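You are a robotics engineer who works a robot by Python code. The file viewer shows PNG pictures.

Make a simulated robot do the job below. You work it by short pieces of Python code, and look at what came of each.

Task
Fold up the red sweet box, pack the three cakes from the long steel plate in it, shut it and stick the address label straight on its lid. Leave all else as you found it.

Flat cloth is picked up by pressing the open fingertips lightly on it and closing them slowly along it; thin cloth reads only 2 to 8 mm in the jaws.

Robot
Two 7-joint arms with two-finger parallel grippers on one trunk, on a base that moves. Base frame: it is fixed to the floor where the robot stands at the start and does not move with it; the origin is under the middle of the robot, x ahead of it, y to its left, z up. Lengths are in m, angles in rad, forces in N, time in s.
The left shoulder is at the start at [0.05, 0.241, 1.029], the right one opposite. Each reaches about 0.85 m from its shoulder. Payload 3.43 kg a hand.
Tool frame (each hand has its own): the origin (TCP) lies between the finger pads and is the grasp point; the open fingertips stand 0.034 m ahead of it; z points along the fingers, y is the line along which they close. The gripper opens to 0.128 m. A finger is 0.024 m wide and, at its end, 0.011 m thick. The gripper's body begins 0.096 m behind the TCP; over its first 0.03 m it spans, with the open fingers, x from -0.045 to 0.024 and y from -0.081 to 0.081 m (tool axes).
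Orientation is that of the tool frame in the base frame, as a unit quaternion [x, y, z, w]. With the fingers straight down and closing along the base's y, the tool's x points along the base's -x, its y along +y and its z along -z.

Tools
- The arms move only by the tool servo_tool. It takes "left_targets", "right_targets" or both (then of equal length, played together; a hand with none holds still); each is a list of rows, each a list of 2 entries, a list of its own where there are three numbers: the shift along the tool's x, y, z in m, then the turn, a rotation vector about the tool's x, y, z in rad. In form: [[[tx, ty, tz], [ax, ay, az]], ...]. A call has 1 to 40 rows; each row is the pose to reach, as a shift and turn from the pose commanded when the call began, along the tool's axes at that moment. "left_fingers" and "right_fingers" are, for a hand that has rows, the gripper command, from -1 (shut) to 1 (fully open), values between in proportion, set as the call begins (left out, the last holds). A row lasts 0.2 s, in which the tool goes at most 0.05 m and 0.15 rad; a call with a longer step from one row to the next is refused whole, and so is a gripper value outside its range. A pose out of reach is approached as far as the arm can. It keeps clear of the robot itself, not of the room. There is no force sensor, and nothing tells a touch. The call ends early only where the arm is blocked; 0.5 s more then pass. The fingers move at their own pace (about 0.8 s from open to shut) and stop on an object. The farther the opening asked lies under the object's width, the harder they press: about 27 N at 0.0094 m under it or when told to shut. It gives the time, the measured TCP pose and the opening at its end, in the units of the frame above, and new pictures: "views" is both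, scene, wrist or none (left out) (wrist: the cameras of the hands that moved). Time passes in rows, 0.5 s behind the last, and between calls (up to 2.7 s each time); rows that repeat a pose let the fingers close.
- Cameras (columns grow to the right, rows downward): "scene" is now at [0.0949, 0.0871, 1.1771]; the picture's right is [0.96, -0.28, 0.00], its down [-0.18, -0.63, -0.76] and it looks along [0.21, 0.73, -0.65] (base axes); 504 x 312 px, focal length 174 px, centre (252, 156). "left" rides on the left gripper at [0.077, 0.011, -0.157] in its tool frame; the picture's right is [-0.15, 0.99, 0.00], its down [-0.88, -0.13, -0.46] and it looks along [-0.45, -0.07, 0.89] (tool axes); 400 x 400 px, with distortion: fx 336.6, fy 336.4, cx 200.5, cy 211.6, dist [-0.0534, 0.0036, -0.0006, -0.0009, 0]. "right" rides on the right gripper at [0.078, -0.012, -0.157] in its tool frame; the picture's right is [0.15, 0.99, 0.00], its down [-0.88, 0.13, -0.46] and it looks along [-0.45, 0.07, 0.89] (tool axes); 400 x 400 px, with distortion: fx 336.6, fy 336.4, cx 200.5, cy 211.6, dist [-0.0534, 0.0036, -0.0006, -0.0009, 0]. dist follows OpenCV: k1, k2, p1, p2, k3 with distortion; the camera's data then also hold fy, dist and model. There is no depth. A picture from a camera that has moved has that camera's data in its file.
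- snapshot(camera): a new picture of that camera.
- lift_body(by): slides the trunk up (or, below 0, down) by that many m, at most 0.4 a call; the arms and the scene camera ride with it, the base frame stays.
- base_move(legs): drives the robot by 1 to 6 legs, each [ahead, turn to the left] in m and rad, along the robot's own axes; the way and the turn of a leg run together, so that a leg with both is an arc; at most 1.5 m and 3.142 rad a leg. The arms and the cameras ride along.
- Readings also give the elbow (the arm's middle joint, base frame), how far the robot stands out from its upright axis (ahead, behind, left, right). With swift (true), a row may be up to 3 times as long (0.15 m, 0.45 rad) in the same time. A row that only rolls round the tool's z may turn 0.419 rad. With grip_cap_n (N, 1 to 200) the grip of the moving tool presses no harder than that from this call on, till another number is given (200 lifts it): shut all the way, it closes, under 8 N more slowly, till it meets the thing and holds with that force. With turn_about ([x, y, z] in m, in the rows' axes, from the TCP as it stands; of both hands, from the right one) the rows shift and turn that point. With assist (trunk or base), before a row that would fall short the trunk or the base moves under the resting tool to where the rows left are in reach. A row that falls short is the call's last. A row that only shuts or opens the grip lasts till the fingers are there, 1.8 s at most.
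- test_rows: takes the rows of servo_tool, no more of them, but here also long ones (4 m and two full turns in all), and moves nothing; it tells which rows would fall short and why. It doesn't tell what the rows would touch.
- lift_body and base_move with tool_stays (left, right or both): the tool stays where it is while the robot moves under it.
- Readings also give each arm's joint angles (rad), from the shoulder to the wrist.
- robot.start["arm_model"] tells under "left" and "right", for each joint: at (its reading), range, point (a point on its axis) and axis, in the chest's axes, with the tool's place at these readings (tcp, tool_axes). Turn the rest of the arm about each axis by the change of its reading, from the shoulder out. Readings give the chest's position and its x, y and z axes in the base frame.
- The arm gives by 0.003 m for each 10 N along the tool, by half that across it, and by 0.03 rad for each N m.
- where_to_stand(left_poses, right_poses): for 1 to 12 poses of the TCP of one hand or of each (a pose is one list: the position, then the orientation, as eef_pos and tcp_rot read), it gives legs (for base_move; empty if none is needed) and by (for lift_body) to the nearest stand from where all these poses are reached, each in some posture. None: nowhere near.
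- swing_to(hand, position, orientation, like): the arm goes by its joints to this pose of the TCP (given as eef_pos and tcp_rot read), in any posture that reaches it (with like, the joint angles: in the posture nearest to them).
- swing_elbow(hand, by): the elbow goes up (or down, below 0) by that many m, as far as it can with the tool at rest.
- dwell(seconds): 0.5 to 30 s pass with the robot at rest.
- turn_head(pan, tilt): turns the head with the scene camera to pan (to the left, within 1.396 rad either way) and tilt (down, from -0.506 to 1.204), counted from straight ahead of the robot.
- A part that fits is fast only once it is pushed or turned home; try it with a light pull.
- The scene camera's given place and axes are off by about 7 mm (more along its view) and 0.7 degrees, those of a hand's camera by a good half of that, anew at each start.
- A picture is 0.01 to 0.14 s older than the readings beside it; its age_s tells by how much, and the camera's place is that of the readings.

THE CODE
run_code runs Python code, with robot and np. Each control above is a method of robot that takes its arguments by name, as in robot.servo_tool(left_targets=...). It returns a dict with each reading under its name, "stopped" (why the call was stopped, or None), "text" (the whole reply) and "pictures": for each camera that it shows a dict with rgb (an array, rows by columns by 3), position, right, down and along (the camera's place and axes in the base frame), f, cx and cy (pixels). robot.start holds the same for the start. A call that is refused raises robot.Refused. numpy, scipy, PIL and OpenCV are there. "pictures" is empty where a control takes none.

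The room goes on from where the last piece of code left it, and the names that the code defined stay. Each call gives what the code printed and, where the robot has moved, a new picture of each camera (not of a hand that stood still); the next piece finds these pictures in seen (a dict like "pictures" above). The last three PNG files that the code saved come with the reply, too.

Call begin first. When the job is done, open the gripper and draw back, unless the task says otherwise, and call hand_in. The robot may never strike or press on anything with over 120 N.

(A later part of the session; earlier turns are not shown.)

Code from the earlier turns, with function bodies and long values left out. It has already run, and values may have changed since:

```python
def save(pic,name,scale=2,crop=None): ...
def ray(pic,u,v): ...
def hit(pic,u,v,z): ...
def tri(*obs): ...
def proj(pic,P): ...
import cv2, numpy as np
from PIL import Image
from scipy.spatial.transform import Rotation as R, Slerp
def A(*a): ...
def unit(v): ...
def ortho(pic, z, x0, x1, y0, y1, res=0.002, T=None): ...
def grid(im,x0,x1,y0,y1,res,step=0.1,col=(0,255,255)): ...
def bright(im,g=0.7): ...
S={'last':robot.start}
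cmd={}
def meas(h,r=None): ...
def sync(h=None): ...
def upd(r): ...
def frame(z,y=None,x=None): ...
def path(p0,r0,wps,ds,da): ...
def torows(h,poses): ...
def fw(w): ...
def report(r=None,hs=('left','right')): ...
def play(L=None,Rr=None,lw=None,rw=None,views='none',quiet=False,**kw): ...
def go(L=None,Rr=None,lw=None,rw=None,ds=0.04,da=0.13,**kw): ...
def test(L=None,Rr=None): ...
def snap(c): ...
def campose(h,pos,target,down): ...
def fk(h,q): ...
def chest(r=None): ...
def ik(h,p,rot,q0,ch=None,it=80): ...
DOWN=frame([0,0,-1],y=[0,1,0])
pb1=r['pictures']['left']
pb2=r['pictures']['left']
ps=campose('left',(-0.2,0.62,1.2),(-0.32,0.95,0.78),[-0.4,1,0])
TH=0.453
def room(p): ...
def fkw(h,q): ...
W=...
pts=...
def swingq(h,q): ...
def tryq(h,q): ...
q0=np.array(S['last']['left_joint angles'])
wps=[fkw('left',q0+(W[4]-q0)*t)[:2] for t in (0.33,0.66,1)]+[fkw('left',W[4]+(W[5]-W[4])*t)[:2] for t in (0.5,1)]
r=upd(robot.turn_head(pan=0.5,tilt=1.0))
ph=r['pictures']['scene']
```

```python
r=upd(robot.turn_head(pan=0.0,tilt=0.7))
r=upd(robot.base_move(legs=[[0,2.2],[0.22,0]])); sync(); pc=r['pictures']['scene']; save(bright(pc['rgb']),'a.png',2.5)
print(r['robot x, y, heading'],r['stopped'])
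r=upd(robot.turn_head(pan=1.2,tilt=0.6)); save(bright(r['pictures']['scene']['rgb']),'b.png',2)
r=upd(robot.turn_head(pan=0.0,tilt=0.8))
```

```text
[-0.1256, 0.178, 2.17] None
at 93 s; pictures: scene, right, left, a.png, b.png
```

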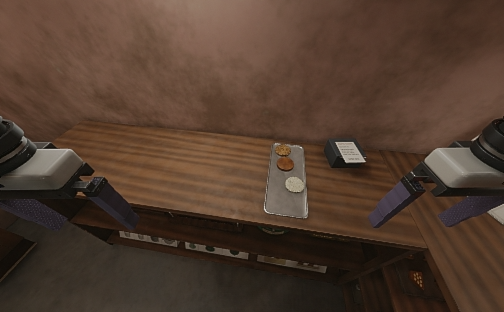

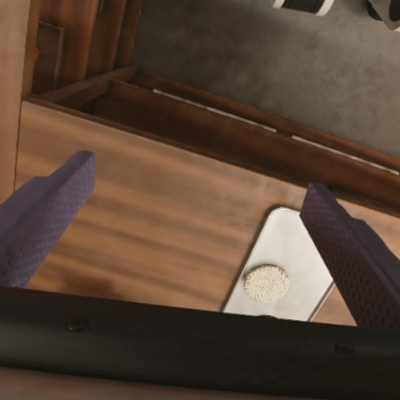

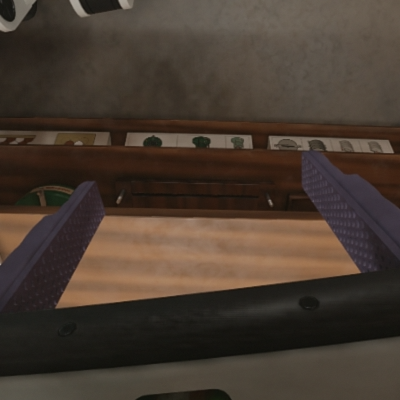

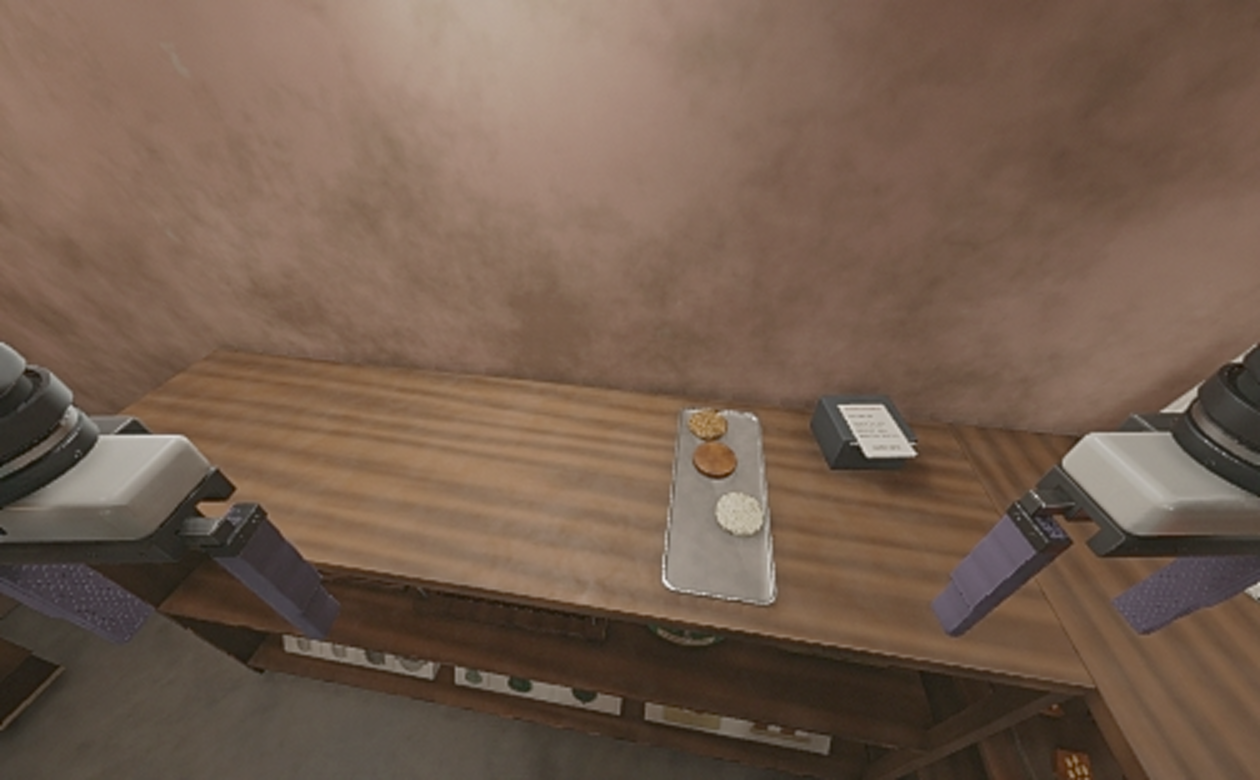

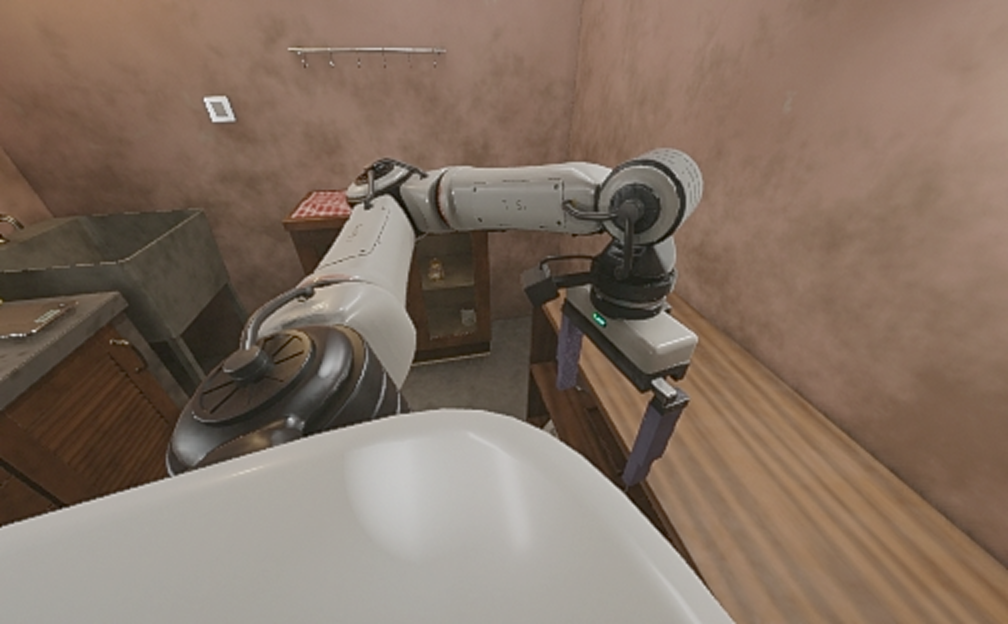

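```python
HELP3=r'''
RW=R.from_rotvec([0,0,-TH])   # base frame -> room frame
def cvpic(p):
    if p.get('room'): return p
    p=dict(p); p['room']=True
    for k in ('position','right','down','along'): p[k]=RW.apply(np.array(p[k],float))
    return p
def upd(r):
    if not r.get('room'):
        r=dict(r); r['room']=True
        for h in ('left','right'):
            r[h+'_eef_pos']=RW.apply(r[h+'_eef_pos']); r[h+'_elbow']=RW.apply(r[h+'_elbow']).round(3).tolist()
            r[h+'_tcp_rot']=(RW*R.from_quat(r[h+'_tcp_rot'])).as_quat()
        r['chest position']=RW.apply(r['chest position']); r['chest axes']=RW.apply(np.array(r['chest axes']))
        x,y,hd=r['robot x, y, heading']; r['base']=np.r_[RW.apply([x,y,0])[:2],hd-TH]
        r['pictures']={k:cvpic(v) for k,v in r.get('pictures',{}).items()}
    S['last']=r; return r
def snap(c):
    r=robot.snapshot(camera=c); return cvpic(r['pictures'][c])
def swing(h,p,ro,like=None):
    a={} if like is None else {'like':list(map(float,like))}
    r=upd(robot.swing_to(hand=h,position=RW.inv().apply(p).tolist(),orientation=(RW.inv()*ro).as_quat().tolist(),**a)); sync(h); report(hs=[h]); return r
def head(pan,tilt):
    return upd(robot.turn_head(pan=pan,tilt=tilt))['pictures']['scene']
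def drive(legs,**kw):
    r=upd(robot.base_move(legs=legs,**kw))
    if kw.get('tool_stays')!='both':
        for h in ('left','right'):
            if kw.get('tool_stays')!=h: sync(h)
    print('base',r['base'],r['stopped']); return r
def lift(by,**kw):
    r=upd(robot.lift_body(by=by,**kw))
    if kw.get('tool_stays')!='both':
        for h in ('left','right'):
            if kw.get('tool_stays')!=h: sync(h)
    print('chest',r['chest position'],r['stopped']); return r
def elbow(h,by):
    r=upd(robot.swing_elbow(hand=h,by=by)); report(hs=[h]); return r
def omap(pic,name,b,z=0.783,res=0.0007,step=0.05,g=0.8,T=None):
    Image.fromarray(grid(bright(ortho(pic,z,*b,res=res,T=T),g),*b,res,step)).save(name)
'''
open('help3.py','w').write(HELP3); exec(HELP3)
for n in ('pb1','pb2','pt0','pt1','pc','pS1','pS2','pS3'): globals()[n]=cvpic(globals()[n])
r=drive([[0,TH-2.17]])
r=drive([[0.10,0]])
ps0=r['pictures']['scene']; omap(ps0,'a.png',(0.3,1.05,-0.3,1.0),res=0.001,step=0.1); report()
```

```text
base [-0.0325  0.2141  0.01  ] None
base [0.0665 0.2138 0.008 ] None
L p [0.3641 0.5166 1.0512] err mm [0. 0. 0.] rot err [0. 0. 0.] w 0.1281 elb [0.191, 0.757, 1.229] q [1.81, 1.36, -1.49, 2.36, -1.31, 1.75, -2.11]
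R p [ 0.3679 -0.0803  1.0484] err mm [0. 0. 0.] rot err [0. 0. 0.] w 0.128 elb [0.194, -0.323, 1.249] q [2.19, 1.36, -1.91, 2.37, -1.29, 1.67, -2.13]
at 99 s; pictures: scene, right, left, a.png
```

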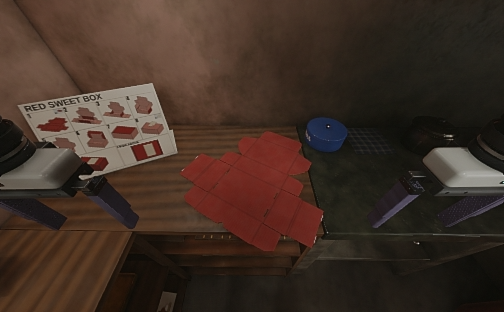

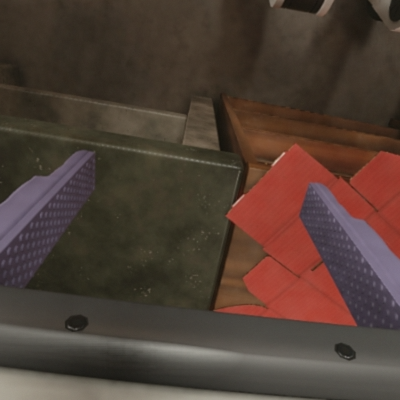

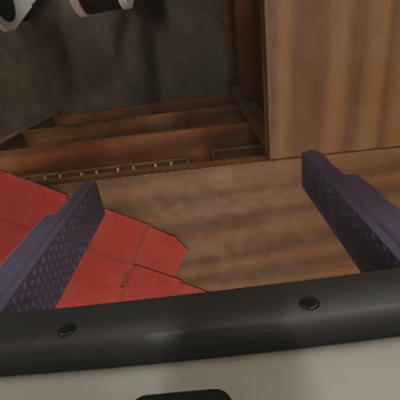

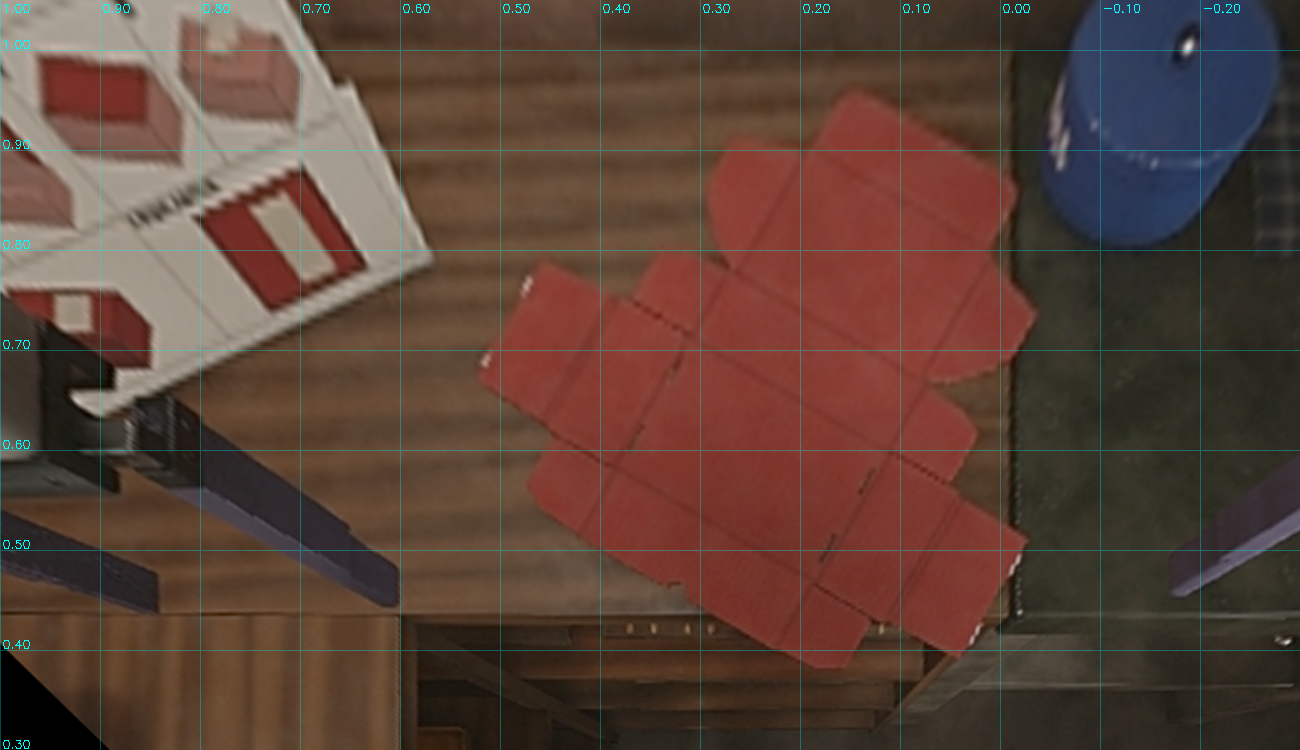

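```python
TIP=0.034
def tip(p,ro): return (np.array(p,float)-ro.apply([0,0,TIP]),ro)
def mtip(h):
    p,ro=meas(h); return p+ro.apply([0,0,TIP])
def Rz(a): return R.from_rotvec([0,0,a])
def mv(h,wps,w=None,**kw):
    return go(L=wps,lw=w,**kw) if h=='left' else go(Rr=wps,rw=w,**kw)
def hold(h,n=2,w=None,**kw):
    return play(L=[cmd[h]]*n,lw=w,**kw) if h=='left' else play(Rr=[cmd[h]]*n,rw=w,**kw)
def touch(h,xy,ro,z0,z1,dz=0.001,thr=0.0012):
    mv(h,tip([*xy,z0],ro),quiet=True); hold(h,quiet=True)
    e0=mtip(h)[2]-z0; print('start',mtip(h),e0)
    z=z0
    while z>z1:
        z-=dz; mv(h,tip([*xy,z],ro),quiet=True); m=mtip(h); print('%.4f'%z,m,'%.1f'%((m[2]-z)*1000))
        if m[2]-z-e0>thr: break
    return m
go(L=tip([0.49,0.55,0.85],DOWN),lw=0)
hold('left',3)
touch('left',(0.49,0.55),DOWN,0.792,0.772,dz=0.0015,thr=0.002)
r=mv('left',tip([0.49,0.55,0.83],DOWN))
```

```text
L p [0.4895 0.5497 0.882 ] err mm [-0.5 -0.3 -2. ] rot err [ 0.001  0.006 -0.003] w 0.0003 elb [0.259, 0.735, 1.187] q [1.45, 1.13, -1.72, 1.86, -1.69, 1.35, -2.41]
L p [0.4893 0.5497 0.8822] err mm [-0.7 -0.3 -1.8] rot err [ 0.003  0.003 -0.003] w 0.0003 elb [0.259, 0.735, 1.187] q [1.45, 1.13, -1.72, 1.86, -1.69, 1.35, -2.41]
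start [0.4902 0.549  0.7932] 0.001200339877983736
0.7905 [0.4905 0.5504 0.7909] 0.4
0.7890 [0.4882 0.5497 0.7906] 1.6
0.7875 [0.4893 0.5514 0.7879] 0.4
0.7860 [0.4883 0.5502 0.7862] 0.2
0.7845 [0.4892 0.552  0.7851] 0.6
0.7830 [0.4888 0.5519 0.7842] 1.2
0.7815 [0.4898 0.5513 0.782 ] 0.5
0.7800 [0.4888 0.5505 0.7813] 1.3
0.7785 [0.4899 0.5518 0.7789] 0.4
0.7770 [0.4898 0.5516 0.7789] 1.9
0.7755 [0.4899 0.5516 0.7789] 3.4
L p [0.4881 0.5499 0.865 ] err mm [-1.9 -0.1  1. ] rot err [-0.002  0.    -0.001] w 0.0003 elb [0.262, 0.727, 1.18] q [1.4, 1.13, -1.7, 1.85, -1.72, 1.32, -2.41]
at 109 s; pictures: scene, left
```

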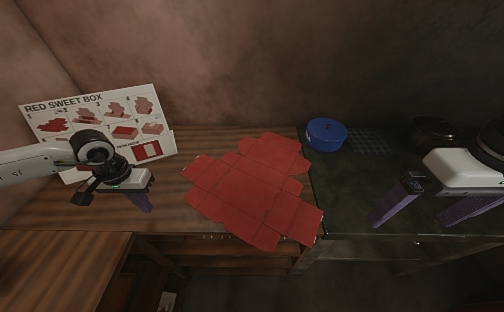

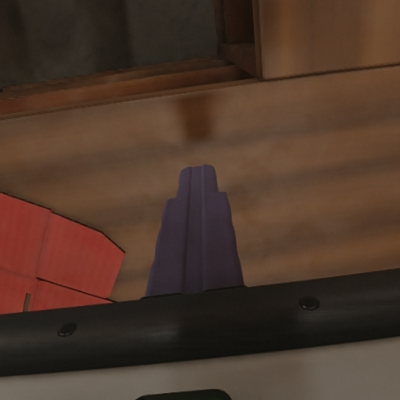

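```python
ZT=0.779
cal={'left':[],'right':[]}
def look(h,pos,target,down,w=None,**kw):
    r=mv(h,campose(h,pos,target,down),w=w,quiet=True,**kw); r=hold(h,1,views='wrist',quiet=True); return r['pictures'][h]
mv('left',tip([0.45,0.5,0.95],DOWN),w=0.128,quiet=True)
for pos,tg,dn in [((0.50,0.30,1.15),(0.70,0.25,ZT),(1,0,0)),((0.38,0.25,1.10),(0.66,0.25,ZT),(1,0,0)),((0.55,0.42,1.12),(0.64,0.17,ZT),(0.6,-1,0)),((0.6,0.25,1.15),(0.72,0.2,ZT),(1,-0.6,0)),((0.45,0.2,1.12),(0.66,0.32,ZT),(1,0.5,0))]:
    try: cal['left'].append(look('left',pos,tg,dn))
    except RuntimeError as e: print(e)
mv('left',tip([0.42,0.55,1.0],DOWN),quiet=True)
for pos,tg,dn in [((0.50,0.20,1.15),(0.70,0.25,ZT),(1,0,0)),((0.38,0.22,1.10),(0.66,0.25,ZT),(1,0,0)),((0.55,0.05,1.12),(0.64,0.32,ZT),(0.6,1,0)),((0.6,0.2,1.15),(0.72,0.28,ZT),(1,0.6,0)),((0.45,0.26,1.12),(0.66,0.2,ZT),(1,-0.4,0))]:
    try: cal['right'].append(look('right',pos,tg,dn))
    except RuntimeError as e: print(e)
mv('right',tip([0.42,-0.05,1.0],DOWN),quiet=True)
def mosaic(ims,n):
    ims=list(ims)
    while len(ims)%n: ims.append(np.zeros_like(ims[0]))
    return np.vstack([np.hstack(ims[i:i+n]) for i in range(0,len(ims),n)])
b=(0.38,0.8,0.0,0.53)
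for h,n in (('left','a'),('right','b')):
    Image.fromarray(mosaic([grid(ortho(p,0.781,*b,res=0.001),*b,0.001) for p in cal[h]],3)).save(n+'.png')
```

```text
L p [0.5793 0.3156 0.9811] err mm [-6.2 -4.5  0.6] rot err [ 0.001 -0.007  0.06 ] w 0.1277 elb [0.393, 0.598, 1.193] q [1.5, 0.53, -1.47, 1.48, -1.48, 1.46, -3.01]
R p [ 0.368  -0.0804  1.0485] err mm [ 0.2 -0.1  0.1] rot err [-0.    -0.002 -0.002] w 0.128 elb [0.196, -0.327, 1.251] q [2.18, 1.36, -1.9, 2.37, -1.29, 1.67, -2.13]
['left hand out of reach, approached as far as the arm can: row 9 (row 9: joint 7 at its end (1 is at the shoulder); short by 0.007 m and 0.07 rad)']
stopped: None
L p [0.4207 0.5533 1.0317] err mm [ 0.7  3.3 -2.3] rot err [-0.005 -0.003 -0.005] w 0.1277 elb [0.2, 0.755, 1.224] q [1.72, 1.34, -1.53, 2.15, -1.44, 1.7, -2.34]
R p [0.5805 0.16   0.9836] err mm [-3.9  3.7 -0.7] rot err [-0.001 -0.002 -0.034] w 0.128 elb [0.409, -0.142, 1.22] q [1.61, 0.46, -1.62, 1.44, -1.35, 1.34, -3.01]
['right hand out of reach, approached as far as the arm can: row 8 (row 8: joint 7 at its end (1 is at the shoulder); short by 0.004 m and 0.035 rad)']
stopped: None
L p [0.4207 0.5534 1.0316] err mm [ 0.   0.1 -0.1] rot err [ 0.     0.002 -0.   ] w 0.1277 elb [0.2, 0.755, 1.224] q [1.72, 1.34, -1.53, 2.15, -1.44, 1.7, -2.34]
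R p [0.6491 0.2304 0.9862] err mm [-2.4 -4.8  0.5] rot err [ 0.016 -0.002  0.022] w 0.128 elb [0.407, 0.091, 1.218] q [1.61, -0.3, -1.73, 0.27, -1.36, 1.66, -2.98]
['right hand out of reach, approached as far as the arm can: row 5 (row 5: joint 7 at its end (1 is at the shoulder); short by 0.006 m and 0.035 rad)']
stopped: None
at 136 s; pictures: scene, right, left, a.png, b.png
```

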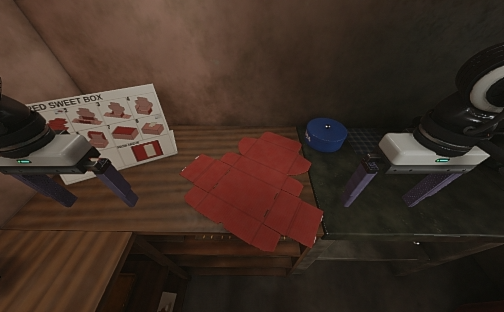

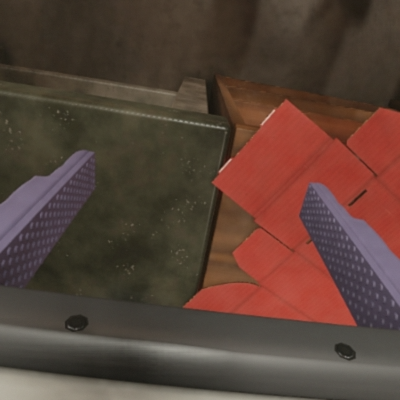

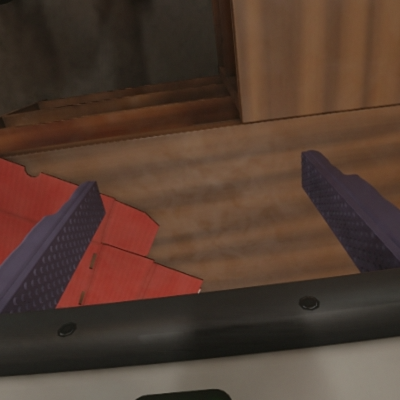

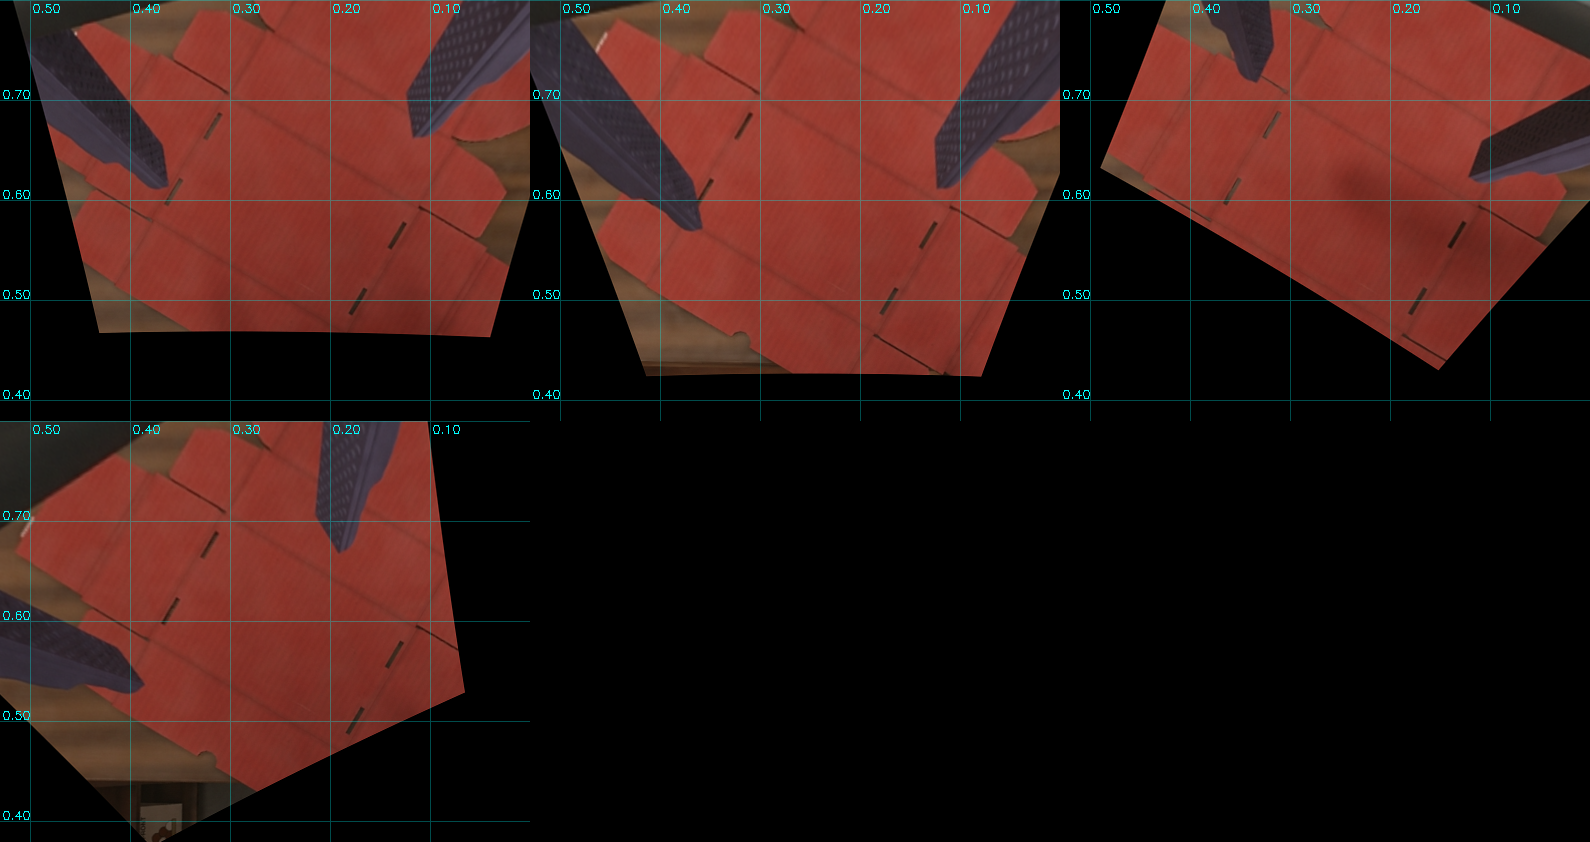

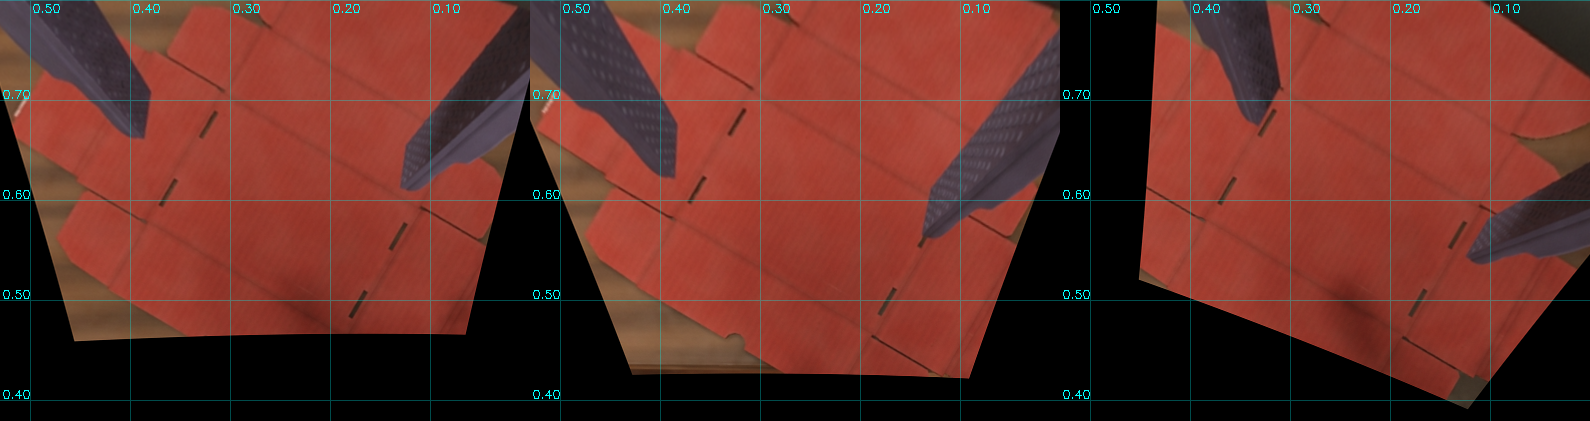

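```python
from scipy.optimize import least_squares
slots0=np.array([[0.675,0.319],[0.609,0.359],[0.564,0.133],[0.498,0.173]])
def find_slot(pic,c,z=0.781,win=0.024):
    b=(c[0]-win,c[0]+win,c[1]-win,c[1]+win); res=0.0004
    im=ortho(pic,z,*b,res=res).astype(float)
    if (im.sum(2)==0).any() or ((im[...,2]>im[...,0]*0.9)&(im[...,2]>im[...,1]*1.05)).mean()>0.01: return None
    rch=cv2.GaussianBlur(im[...,0],(0,0),1); d=np.median(rch)-rch
    m=(d>0.5*d.max()).astype(np.uint8); n,lab,st,cen=cv2.connectedComponentsWithStats(m)
    k=1+np.argmax(st[1:,4]); ys,xs=np.nonzero(lab==k)
    P=A(b[1]-ys.mean()*res,b[3]-xs.mean()*res,z)
    if st[k,4]*res*res<4e-5 or st[k,4]*res*res>3e-4: return None
    return proj(pic,P)[0,:2],P
obs=[]
for h,pics in (('left',cal['left']+[pb1,pb2]),('right',cal['right']),('scene',[ps0])):
    for p in pics:
        for k,c in enumerate(slots0):
            f=find_slot(p,c) if h!='scene' else None
            if f is not None: obs.append((h,p,k,f[0])); print(h,k,f[1][:2],end=' | ')
        print()
def adj(pic,x):
    p=dict(pic); M=np.stack([pic['right'],pic['down'],pic['along']],1)
    p['position']=np.array(pic['position'])+M@x[:3]; M2=M@R.from_rotvec(x[3:]).as_matrix()
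    p['right'],p['down'],p['along']=M2.T; return p
def res_(x):
    c={'left':x[:6],'right':x[6:12]}; P=np.c_[x[12:].reshape(4,2),np.full(4,0.7805)]
    e=[(proj(adj(p,c[h]),P[k])[0,:2]-uv)/0.8 for h,p,k,uv in obs]
    return np.r_[np.concatenate(e),x[:12]/np.tile([0.003,0.003,0.004,0.006,0.006,0.006],2)]
sol=least_squares(res_,np.r_[np.zeros(12),slots0.ravel()],x_scale=0.001,loss='soft_l1')
print(sol.x[:6],sol.x[6:12],sol.x[12:].reshape(4,2),np.std(sol.fun))
CC={'left':sol.x[:6],'right':sol.x[6:12],'scene':np.zeros(6)}
SL=sol.x[12:].reshape(4,2); cen=SL.mean(0); dv=SL[:2].mean(0)-SL[2:].mean(0); yaw=np.arctan2(-dv[0],dv[1]); print(cen,yaw,np.linalg.norm(dv),np.linalg.norm(SL[0]-SL[1]))
def mkT(x,y,yaw,z=0):
    T=np.eye(4); T[:3,:3]=Rz(yaw).as_matrix(); T[:3,3]=(x,y,z); return T
TB=mkT(*cen,yaw)
omap(adj(pb1,CC['left']),'a.png',(-0.17,0.1,-0.3,0.3),z=0.781,res=0.0004,step=0.02,T=TB)
omap(adj(pb2,CC['left']),'b.png',(0.0,0.39,-0.3,0.3),z=0.781,res=0.0004,step=0.02,T=TB)
```

```text
left 0 [0.6746 0.3176] | left 2 [0.5645 0.1334] | left 3 [0.4985 0.1727] | 
left 0 [0.6748 0.3167] | left 2 [0.565  0.1324] | left 3 [0.4992 0.1715] | 
left 0 [0.6755 0.319 ] | left 1 [0.6085 0.3588] | left 2 [0.5652 0.1337] | left 3 [0.4991 0.1728] | 
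left 0 [0.6769 0.3207] | left 1 [0.6101 0.3602] | left 2 [0.5667 0.1362] | 
left 0 [0.6762 0.3182] | left 1 [0.6088 0.358 ] | left 2 [0.5652 0.1322] | left 3 [0.4993 0.1715] | 
left 0 [0.677  0.3168] | left 2 [0.5659 0.131 ] | 
right 0 [0.6761 0.3219] | right 1 [0.6076 0.3624] | right 2 [0.5638 0.1325] | right 3 [0.4956 0.1727] | 
right 0 [0.6785 0.3234] | right 1 [0.6106 0.3637] | right 3 [0.4988 0.1733] | 
right 1 [0.6094 0.3636] | right 3 [0.4974 0.1728] | 

[ 0.0003  0.0013 -0.0037  0.0044  0.0034  0.0021] [-0.0005 -0.0017  0.0044 -0.0001  0.0004  0.0014] [[0.6755 0.3211]
 [0.6083 0.3619]
 [0.5638 0.1342]
 [0.4973 0.1737]] 0.8209628432932169
[0.5862 0.2477] -0.5356160136797614 0.21814473337587295 0.0786123962890873
at 136 s; pictures: a.png, b.png
```

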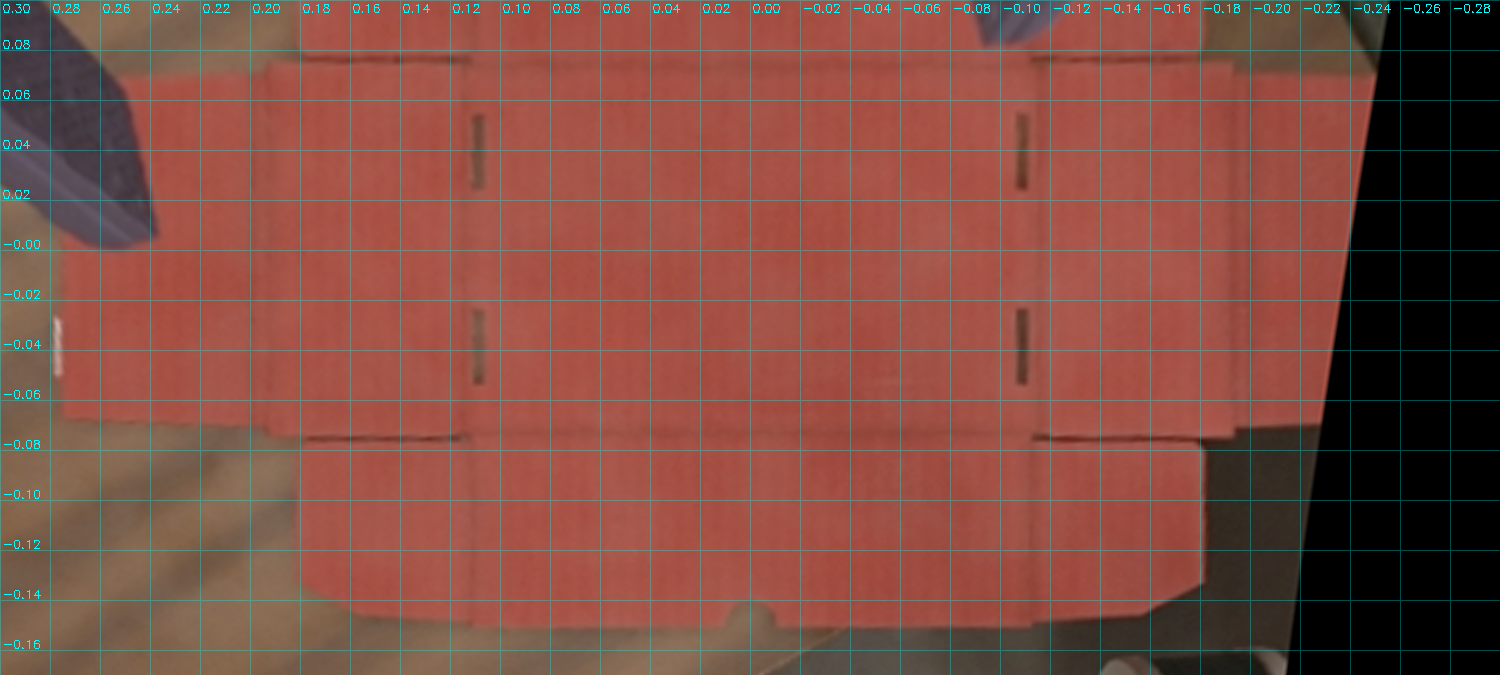

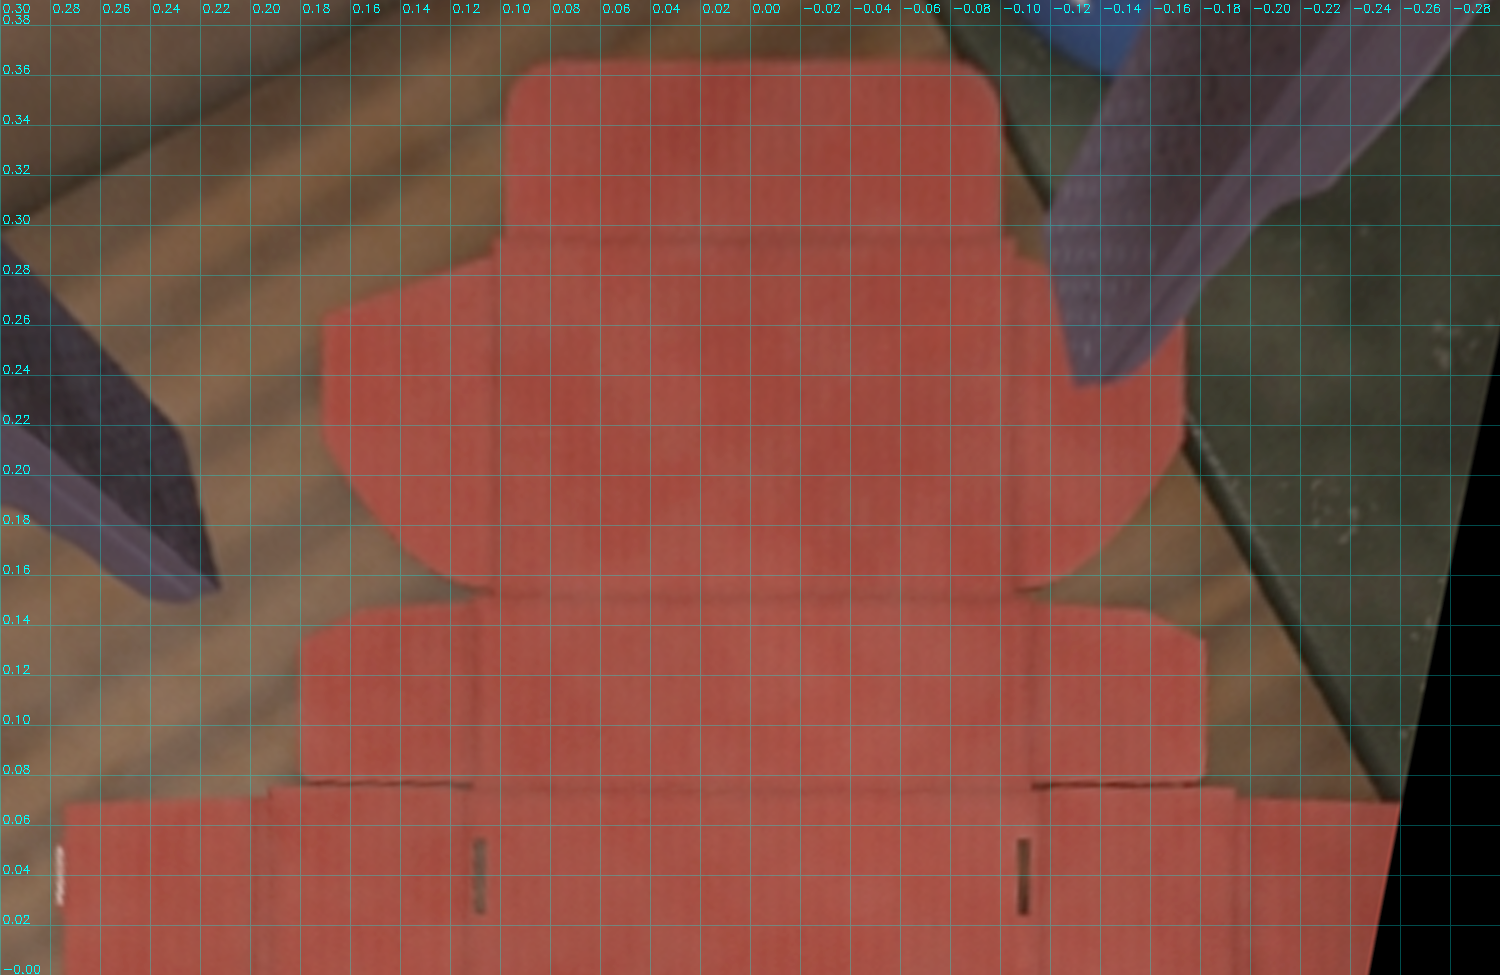

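```python
HELP4=r'''
def cvpic(p,k=None):
    if p.get('room'): return p
    p=dict(p); p['room']=True
    for a in ('position','right','down','along'): p[a]=RW.apply(np.array(p[a],float))
    if k: p=adj(p,CC[k])
    return p
_upd0=upd if '_upd0' not in globals() else _upd0
def upd(r):
    if not r.get('room'):
        r=dict(r); r['pictures']={k:cvpic(v,k) for k,v in r.get('pictures',{}).items()}
    return _upd0(r)
def snap(c): return cvpic(robot.snapshot(camera=c)['pictures'][c],c)
D_,W_,H_=0.0735,0.116,0.0775
def mir(p): return [(a,-b) for a,b in p]
def fl(p): return [(-a,b) for a,b in p]
earB=[(0.077,0.112),(0.077,0.182),(0.134,0.182),(0.146,0.158),(0.149,0.112)]
dust=[(0.155,0.104),(0.157,0.118),(0.168,0.138),(0.188,0.156),(0.213,0.171),(0.264,0.171),(0.287,0.104)]
outer=[(-0.075,0.116),(-0.075,0.193),(0.075,0.193),(0.075,0.116)]
strip=[(-0.072,0.193),(-0.072,0.2),(0.072,0.2),(0.072,0.193)]
inner=[(-0.071,0.2),(-0.068,0.275),(-0.051,0.275),(-0.051,0.279),(-0.027,0.279),(-0.027,0.275),(0.027,0.275),(0.027,0.279),(0.051,0.279),(0.051,0.275),(0.068,0.275),(0.071,0.2)]
PAN={'base':(None,None,None,[(-D_,-W_),(-D_,W_),(D_,W_),(D_,-W_)]),
 'F':('base',(-D_,0),(0,1),[(-D_,-0.112),(-0.151,-0.112),(-0.151,-0.01),(-0.141,0),(-0.151,0.01),(-0.151,0.112),(-D_,0.112)]),
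 'B':('base',(D_,0),(0,-1),[(D_,-0.112),(0.151,-0.112),(0.151,0.112),(D_,0.112)]),
 'eFL':('F',(0,0.112),(1,0),fl(earB)),'eFR':('F',(0,-0.112),(-1,0),mir(fl(earB))),
 'eBL':('B',(0,0.112),(1,0),earB),'eBR':('B',(0,-0.112),(-1,0),mir(earB)),
 'lid':('B',(0.151,0),(0,-1),[(0.151,-0.104),(0.295,-0.104),(0.295,0.104),(0.151,0.104)]),
 'dL':('lid',(0,0.104),(1,0),dust),'dR':('lid',(0,-0.104),(-1,0),mir(dust)),
 'T':('lid',(0.295,0),(0,-1),[(0.295,-0.099),(0.348,-0.099),(0.361,-0.093),(0.366,-0.08),(0.366,0.08),(0.361,0.093),(0.348,0.099),(0.295,0.099)]),
 'oL':('base',(0,W_),(1,0),outer),'oR':('base',(0,-W_),(-1,0),mir(outer)),
 'sL':('oL',(0,0.193),(1,0),strip),'sR':('oR',(0,-0.193),(-1,0),mir(strip)),
 'iL':('sL',(0,0.2),(1,0),inner),'iR':('sR',(0,-0.2),(-1,0),mir(inner))}
ZB=0.780
BX={'pose':A(*cen,yaw),'ang':{}}
def panT(n,ang=None,pose=None):
    ang=BX['ang'] if ang is None else ang; pose=BX['pose'] if pose is None else pose
    par,pt,ax,_=PAN[n]
    if par is None: return mkT(*pose[:3],ZB)
    M=np.eye(4); Rm=R.from_rotvec(np.radians(ang.get(n,0))*A(*ax,0)).as_matrix(); M[:3,:3]=Rm; M[:3,3]=A(*pt,0)-Rm@A(*pt,0)
    return panT(par,ang,pose)@M
def panP(n,pts=None,ang=None,pose=None):
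    pts=np.atleast_2d(np.array(PAN[n][3] if pts is None else pts,float))
    if pts.shape[1]==2: pts=np.c_[pts,np.zeros(len(pts))]
    T=panT(n,ang,pose); return pts@T[:3,:3].T+T[:3,3]
def bp(u,v,w=0): return panP('base',[(u,v,w)])[0]
def bv(u,v,w=0): return Rz(BX['pose'][2]).apply([u,v,w])
def tobox(P): return Rz(-BX['pose'][2]).apply(np.array(P)-A(*BX['pose'][:2],ZB))
SLOTS=[[(s*0.024,t*0.109),(s*0.054,t*0.109)] for s in (1,-1) for t in (1,-1)]
def over(pic,name=None,scale=3,crop=None,ang=None,pose=None,only=None,g=0.75,pts=None,draw=True):
    im=bright(pic['rgb'],g); c=crop or (0,0,im.shape[1],im.shape[0])
    im=cv2.resize(np.ascontiguousarray(im[c[1]:c[3],c[0]:c[2]]),None,fx=scale,fy=scale,interpolation=cv2.INTER_CUBIC); ov=im.copy()
    def pl(P,col):
        P=np.vstack([np.linspace(a,b,6) for a,b in zip(P,np.roll(P,-1,0))]); uv=proj(pic,P)
        if (uv[:,2]<0.02).any() or np.abs(uv[:,:2]).max()>1500: return
        cv2.polylines(ov,[(((uv[:,:2]-c[:2]+0.5)*scale-0.5)*8).astype(np.int32)],True,col,1,cv2.LINE_AA,3)
    if draw:
        for n in (only or PAN): pl(panP(n,None,ang,pose),(0,255,255))
        for s_ in SLOTS: pl(panP('base',s_,ang,pose),(255,255,0))
    if pts is not None:
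        for uv in proj(pic,np.array(pts)): cv2.circle(ov,tuple(((uv[:2]-c[:2]+0.5)*scale-0.5).astype(int).tolist()),3,(0,255,0),1)
    im=cv2.addWeighted(ov,0.6,im,0.4,0)
    if name: Image.fromarray(im).save(name)
    return im
def redmask(pic):
    im=cv2.GaussianBlur(pic['rgb'],(0,0),0.5).astype(float)+3
    return np.clip(((im[...,0]-im[...,1])/im[...,0]*1.0-(im[...,1]-im[...,2])/im[...,0]*1.0-0.22)/0.2,0,1)
def render(pic,ang=None,pose=None,ss=3):
    Hh,Ww=pic['rgb'].shape[:2]; im=np.zeros((Hh*ss,Ww*ss),np.uint8)
    for n in PAN:
        P=panP(n,None,ang,pose); P=np.vstack([np.linspace(a,b,4) for a,b in zip(P,np.roll(P,-1,0))]); uv=proj(pic,P)
        if (uv[:,2]<0.02).any(): continue
        cv2.fillPoly(im,[((np.clip(uv[:,:2],-1500,1500)+0.5)*ss*16-8).astype(np.int32)],255,cv2.LINE_8,4)
    return cv2.resize(im,(Ww,Hh),interpolation=cv2.INTER_AREA)/255.
'''
open('help4.py','w').write(HELP4); exec(HELP4)
from scipy.optimize import minimize
hs=[]
for pan,tilt in ((0,0.8),(0.0,1.05),(0.4,0.7),(-0.4,0.7)): hs.append(head(pan,tilt))
ms=[cv2.GaussianBlur(redmask(p),(0,0),1) for p in hs]
rois=[cv2.dilate((render(p)>0).astype(np.uint8),np.ones((15,15)))>0 for p in hs]
def rs(x): return np.r_[np.concatenate([(cv2.GaussianBlur(render(adj(p,x)),(0,0),1)-m)[o] for p,m,o in zip(hs,ms,rois)]),x/np.array([0.006,0.006,0.01,0.012,0.012,0.012])*0.5]
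def gn(f,x0,steps,it=10):
    x=np.array(x0,float); steps=np.array(steps,float)
    for _ in range(it):
        r0=f(x); J=np.stack([(f(x+np.eye(len(x))[i]*steps[i])-f(x-np.eye(len(x))[i]*steps[i]))/2 for i in range(len(x))],1)
        d=-np.linalg.solve(J.T@J+1e-3*np.eye(len(x)),J.T@r0); d*=min(1,4/np.abs(d).max()); x=x+d*steps
        if np.abs(d).max()<0.03: break
    return x
x=gn(rs,np.zeros(6),[0.002]*3+[0.004]*3); print(x)
CC['scene']=x
p=head(0,0.85); over(p,'a.png',6,(160,100,345,260))
Image.fromarray((redmask(p)*255).astype(np.uint8)).save('b.png')
```

```text
[-0.0005 -0.0042  0.0085 -0.0157  0.0041  0.0112]
at 142 s; pictures: scene, a.png, b.png
```

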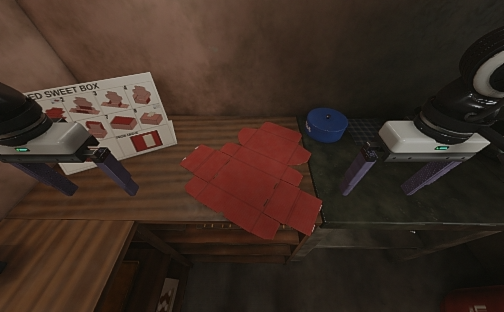

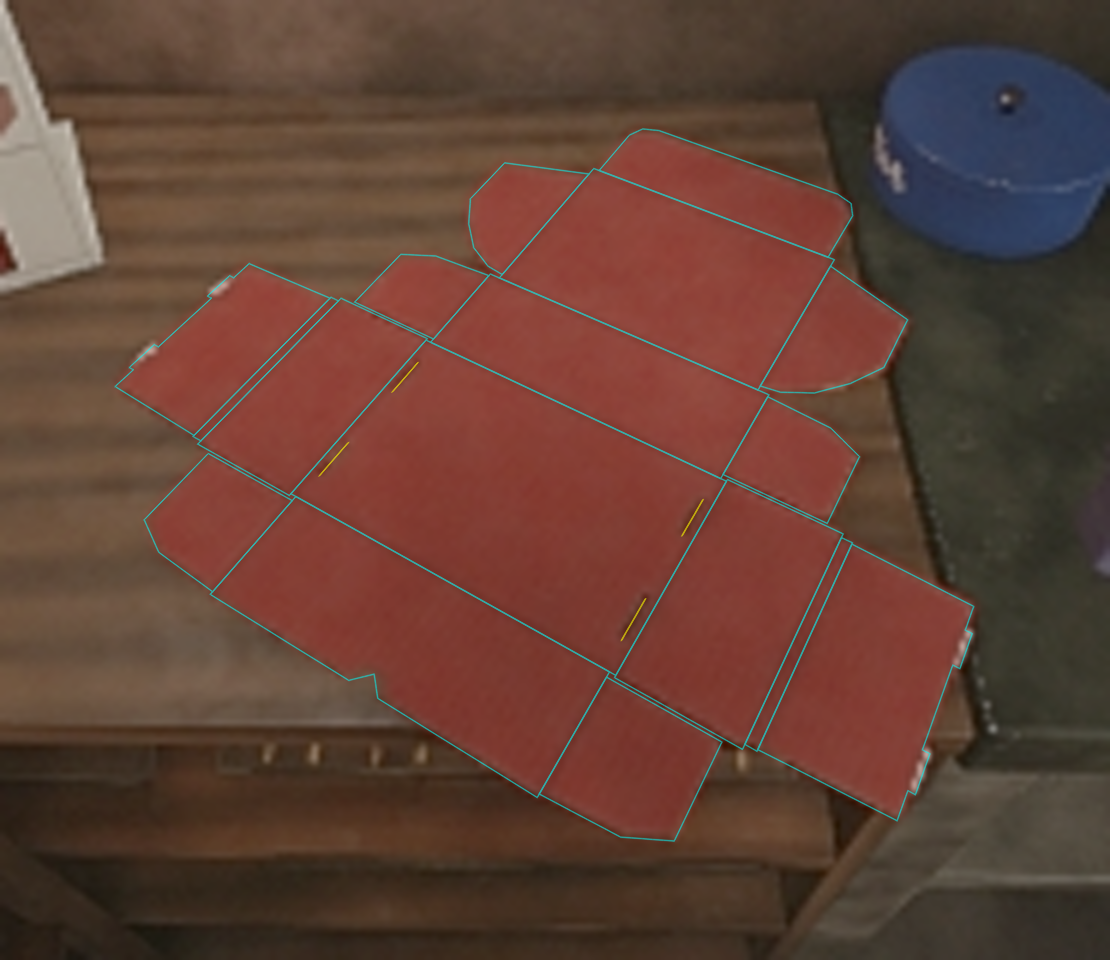

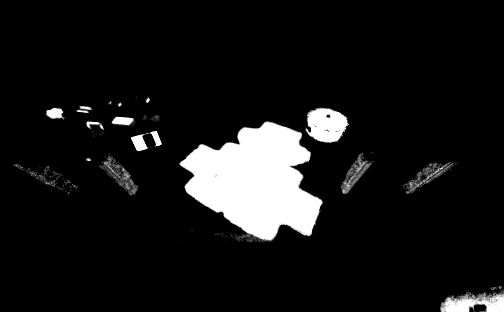

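```python
def redmask(pic):
    im=cv2.GaussianBlur(pic['rgb'],(0,0),0.5).astype(float)+3
    return np.clip(((im[...,0]-im[...,1])/im[...,0]-np.abs(im[...,1]-im[...,2]*1.05)/im[...,0]-0.22)/0.2,0,1)
mv('right',tip([0.52,-0.10,0.85],DOWN),w=0)
m=touch('right',(0.52,-0.10),DOWN,0.788,0.755,dz=0.0015,thr=0.0025)
r=mv('right',tip([0.52,-0.10,0.85],DOWN))
```

```text
R p [ 0.5199 -0.1015  0.8829] err mm [-0.1 -1.5 -1.1] rot err [ 0.    -0.     0.001] w 0.0001 elb [0.298, -0.283, 1.212] q [1.62, 1.04, -1.93, 1.77, -1.61, 1.26, -2.39]
start [ 0.5222 -0.1013  0.789 ] 0.0010000679455075545
0.7865 [ 0.521  -0.1014  0.7872] 0.7
0.7850 [ 0.5201 -0.1001  0.7867] 1.7
0.7835 [ 0.5216 -0.1008  0.7845] 1.0
0.7820 [ 0.5217 -0.0998  0.7828] 0.8
0.7805 [ 0.5205 -0.0992  0.7806] 0.1
0.7790 [ 0.5199 -0.0997  0.7797] 0.7
0.7775 [ 0.52   -0.0998  0.7797] 2.2
0.7760 [ 0.52   -0.0999  0.7797] 3.7
R p [ 0.5194 -0.1005  0.8853] err mm [-0.6 -0.5  1.3] rot err [-0.001 -0.004  0.001] w 0.0001 elb [0.298, -0.28, 1.216] q [1.65, 1.04, -1.94, 1.78, -1.6, 1.26, -2.39]
at 150 s; pictures: scene, right
```

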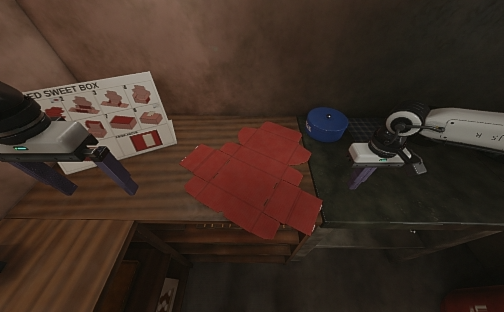

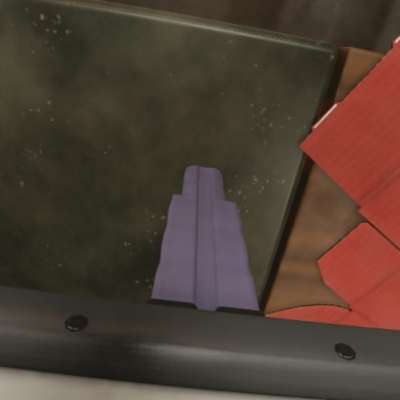

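```python
mv('right',tip([0.42,-0.15,0.95],frame([0,0,-1],x=[0,-1,0])),w=0.128)
ps=campose('right',(0.25,-0.35,0.95),(0.2,0.21,0.85),(0,0,1)); print(ps[0])
test(Rr=ps)
r=mv('right',ps,views='wrist'); pr=r['pictures']['right']
pts=[(x,0.214,z) for x in (0.067,0.167,0.267) for z in (0.3,0.5,0.78,1.0)]
im=over(pr,None,3,pts=pts); Image.fromarray(np.rot90(im,2)).save('a.png')
```

```text
L p [0.4207 0.5534 1.032 ] err mm [0.  0.  0.4] rot err [-0.002  0.    -0.   ] w 0.1277 elb [0.199, 0.754, 1.218] q [1.73, 1.34, -1.52, 2.14, -1.42, 1.72, -2.34]
R p [ 0.4792 -0.1198  0.9256] err mm [ 59.2  30.2 -58.4] rot err [-0.    -0.007 -0.939] w 0.128 elb [0.251, -0.304, 1.234] q [1.85, 1.19, -2.05, 1.96, -1.56, 1.33, -3.01]
['right hand out of reach, approached as far as the arm can: row 6 (row 6: joint 7 at its end (1 is at the shoulder); short by 0.009 m and 0.087 rad)']
Traceback (most recent call last):
  File "code30", line 2, in <module>
    mv('right',tip([0.42,-0.15,0.95],frame([0,0,-1],x=[0,-1,0])),w=0.128)
    ~~^^^^^^^^^^^^^^^^^^^^^^^^^^^^^^^^^^^^^^^^^^^^^^^^^^^^^^^^^^^^^^^^^^^
  File "code25", line 8, in mv
    return go(L=wps,lw=w,**kw) if h=='left' else go(Rr=wps,rw=w,**kw)
                                                 ~~^^^^^^^^^^^^^^^^^^
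RuntimeError: stopped: None
at 152 s; pictures: scene, right
```

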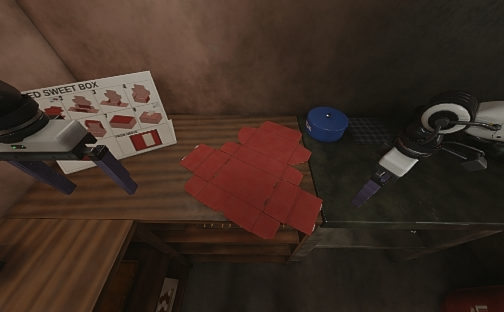

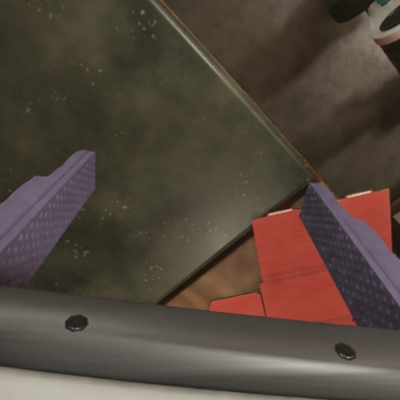

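```python
def ori(az,tilt=0,roll=0):
    t=np.radians(tilt)
    return Rz(np.radians(az))*frame((np.sin(t),0,-np.cos(t)),x=(np.cos(t),0,np.sin(t)))*Rz(np.radians(roll))
wp=[tip([0.42,-0.15,0.95],ori(170)),tip([0.40,-0.15,0.95],ori(90)),tip([0.33,-0.08,0.88],ori(105,85))]
test(Rr=wp)
r=mv('right',wp,views='wrist'); pr=r['pictures']['right']
pts=[(x,0.214,z) for x in (0.067,0.167,0.267) for z in (0.3,0.5,0.78,1.0)]
im=over(pr,'a.png',3,pts=pts)
```

```text
every row is in reach
R p [ 0.3385 -0.1124  0.883 ] err mm [-0.3  0.4  0. ] rot err [ 0.003  0.001 -0.004] w 0.128 elb [0.227, -0.316, 1.148] q [1.17, 1.24, -2.16, 1.26, -0.07, 1.67, -2.56]
at 158 s; pictures: scene, right, a.png
```

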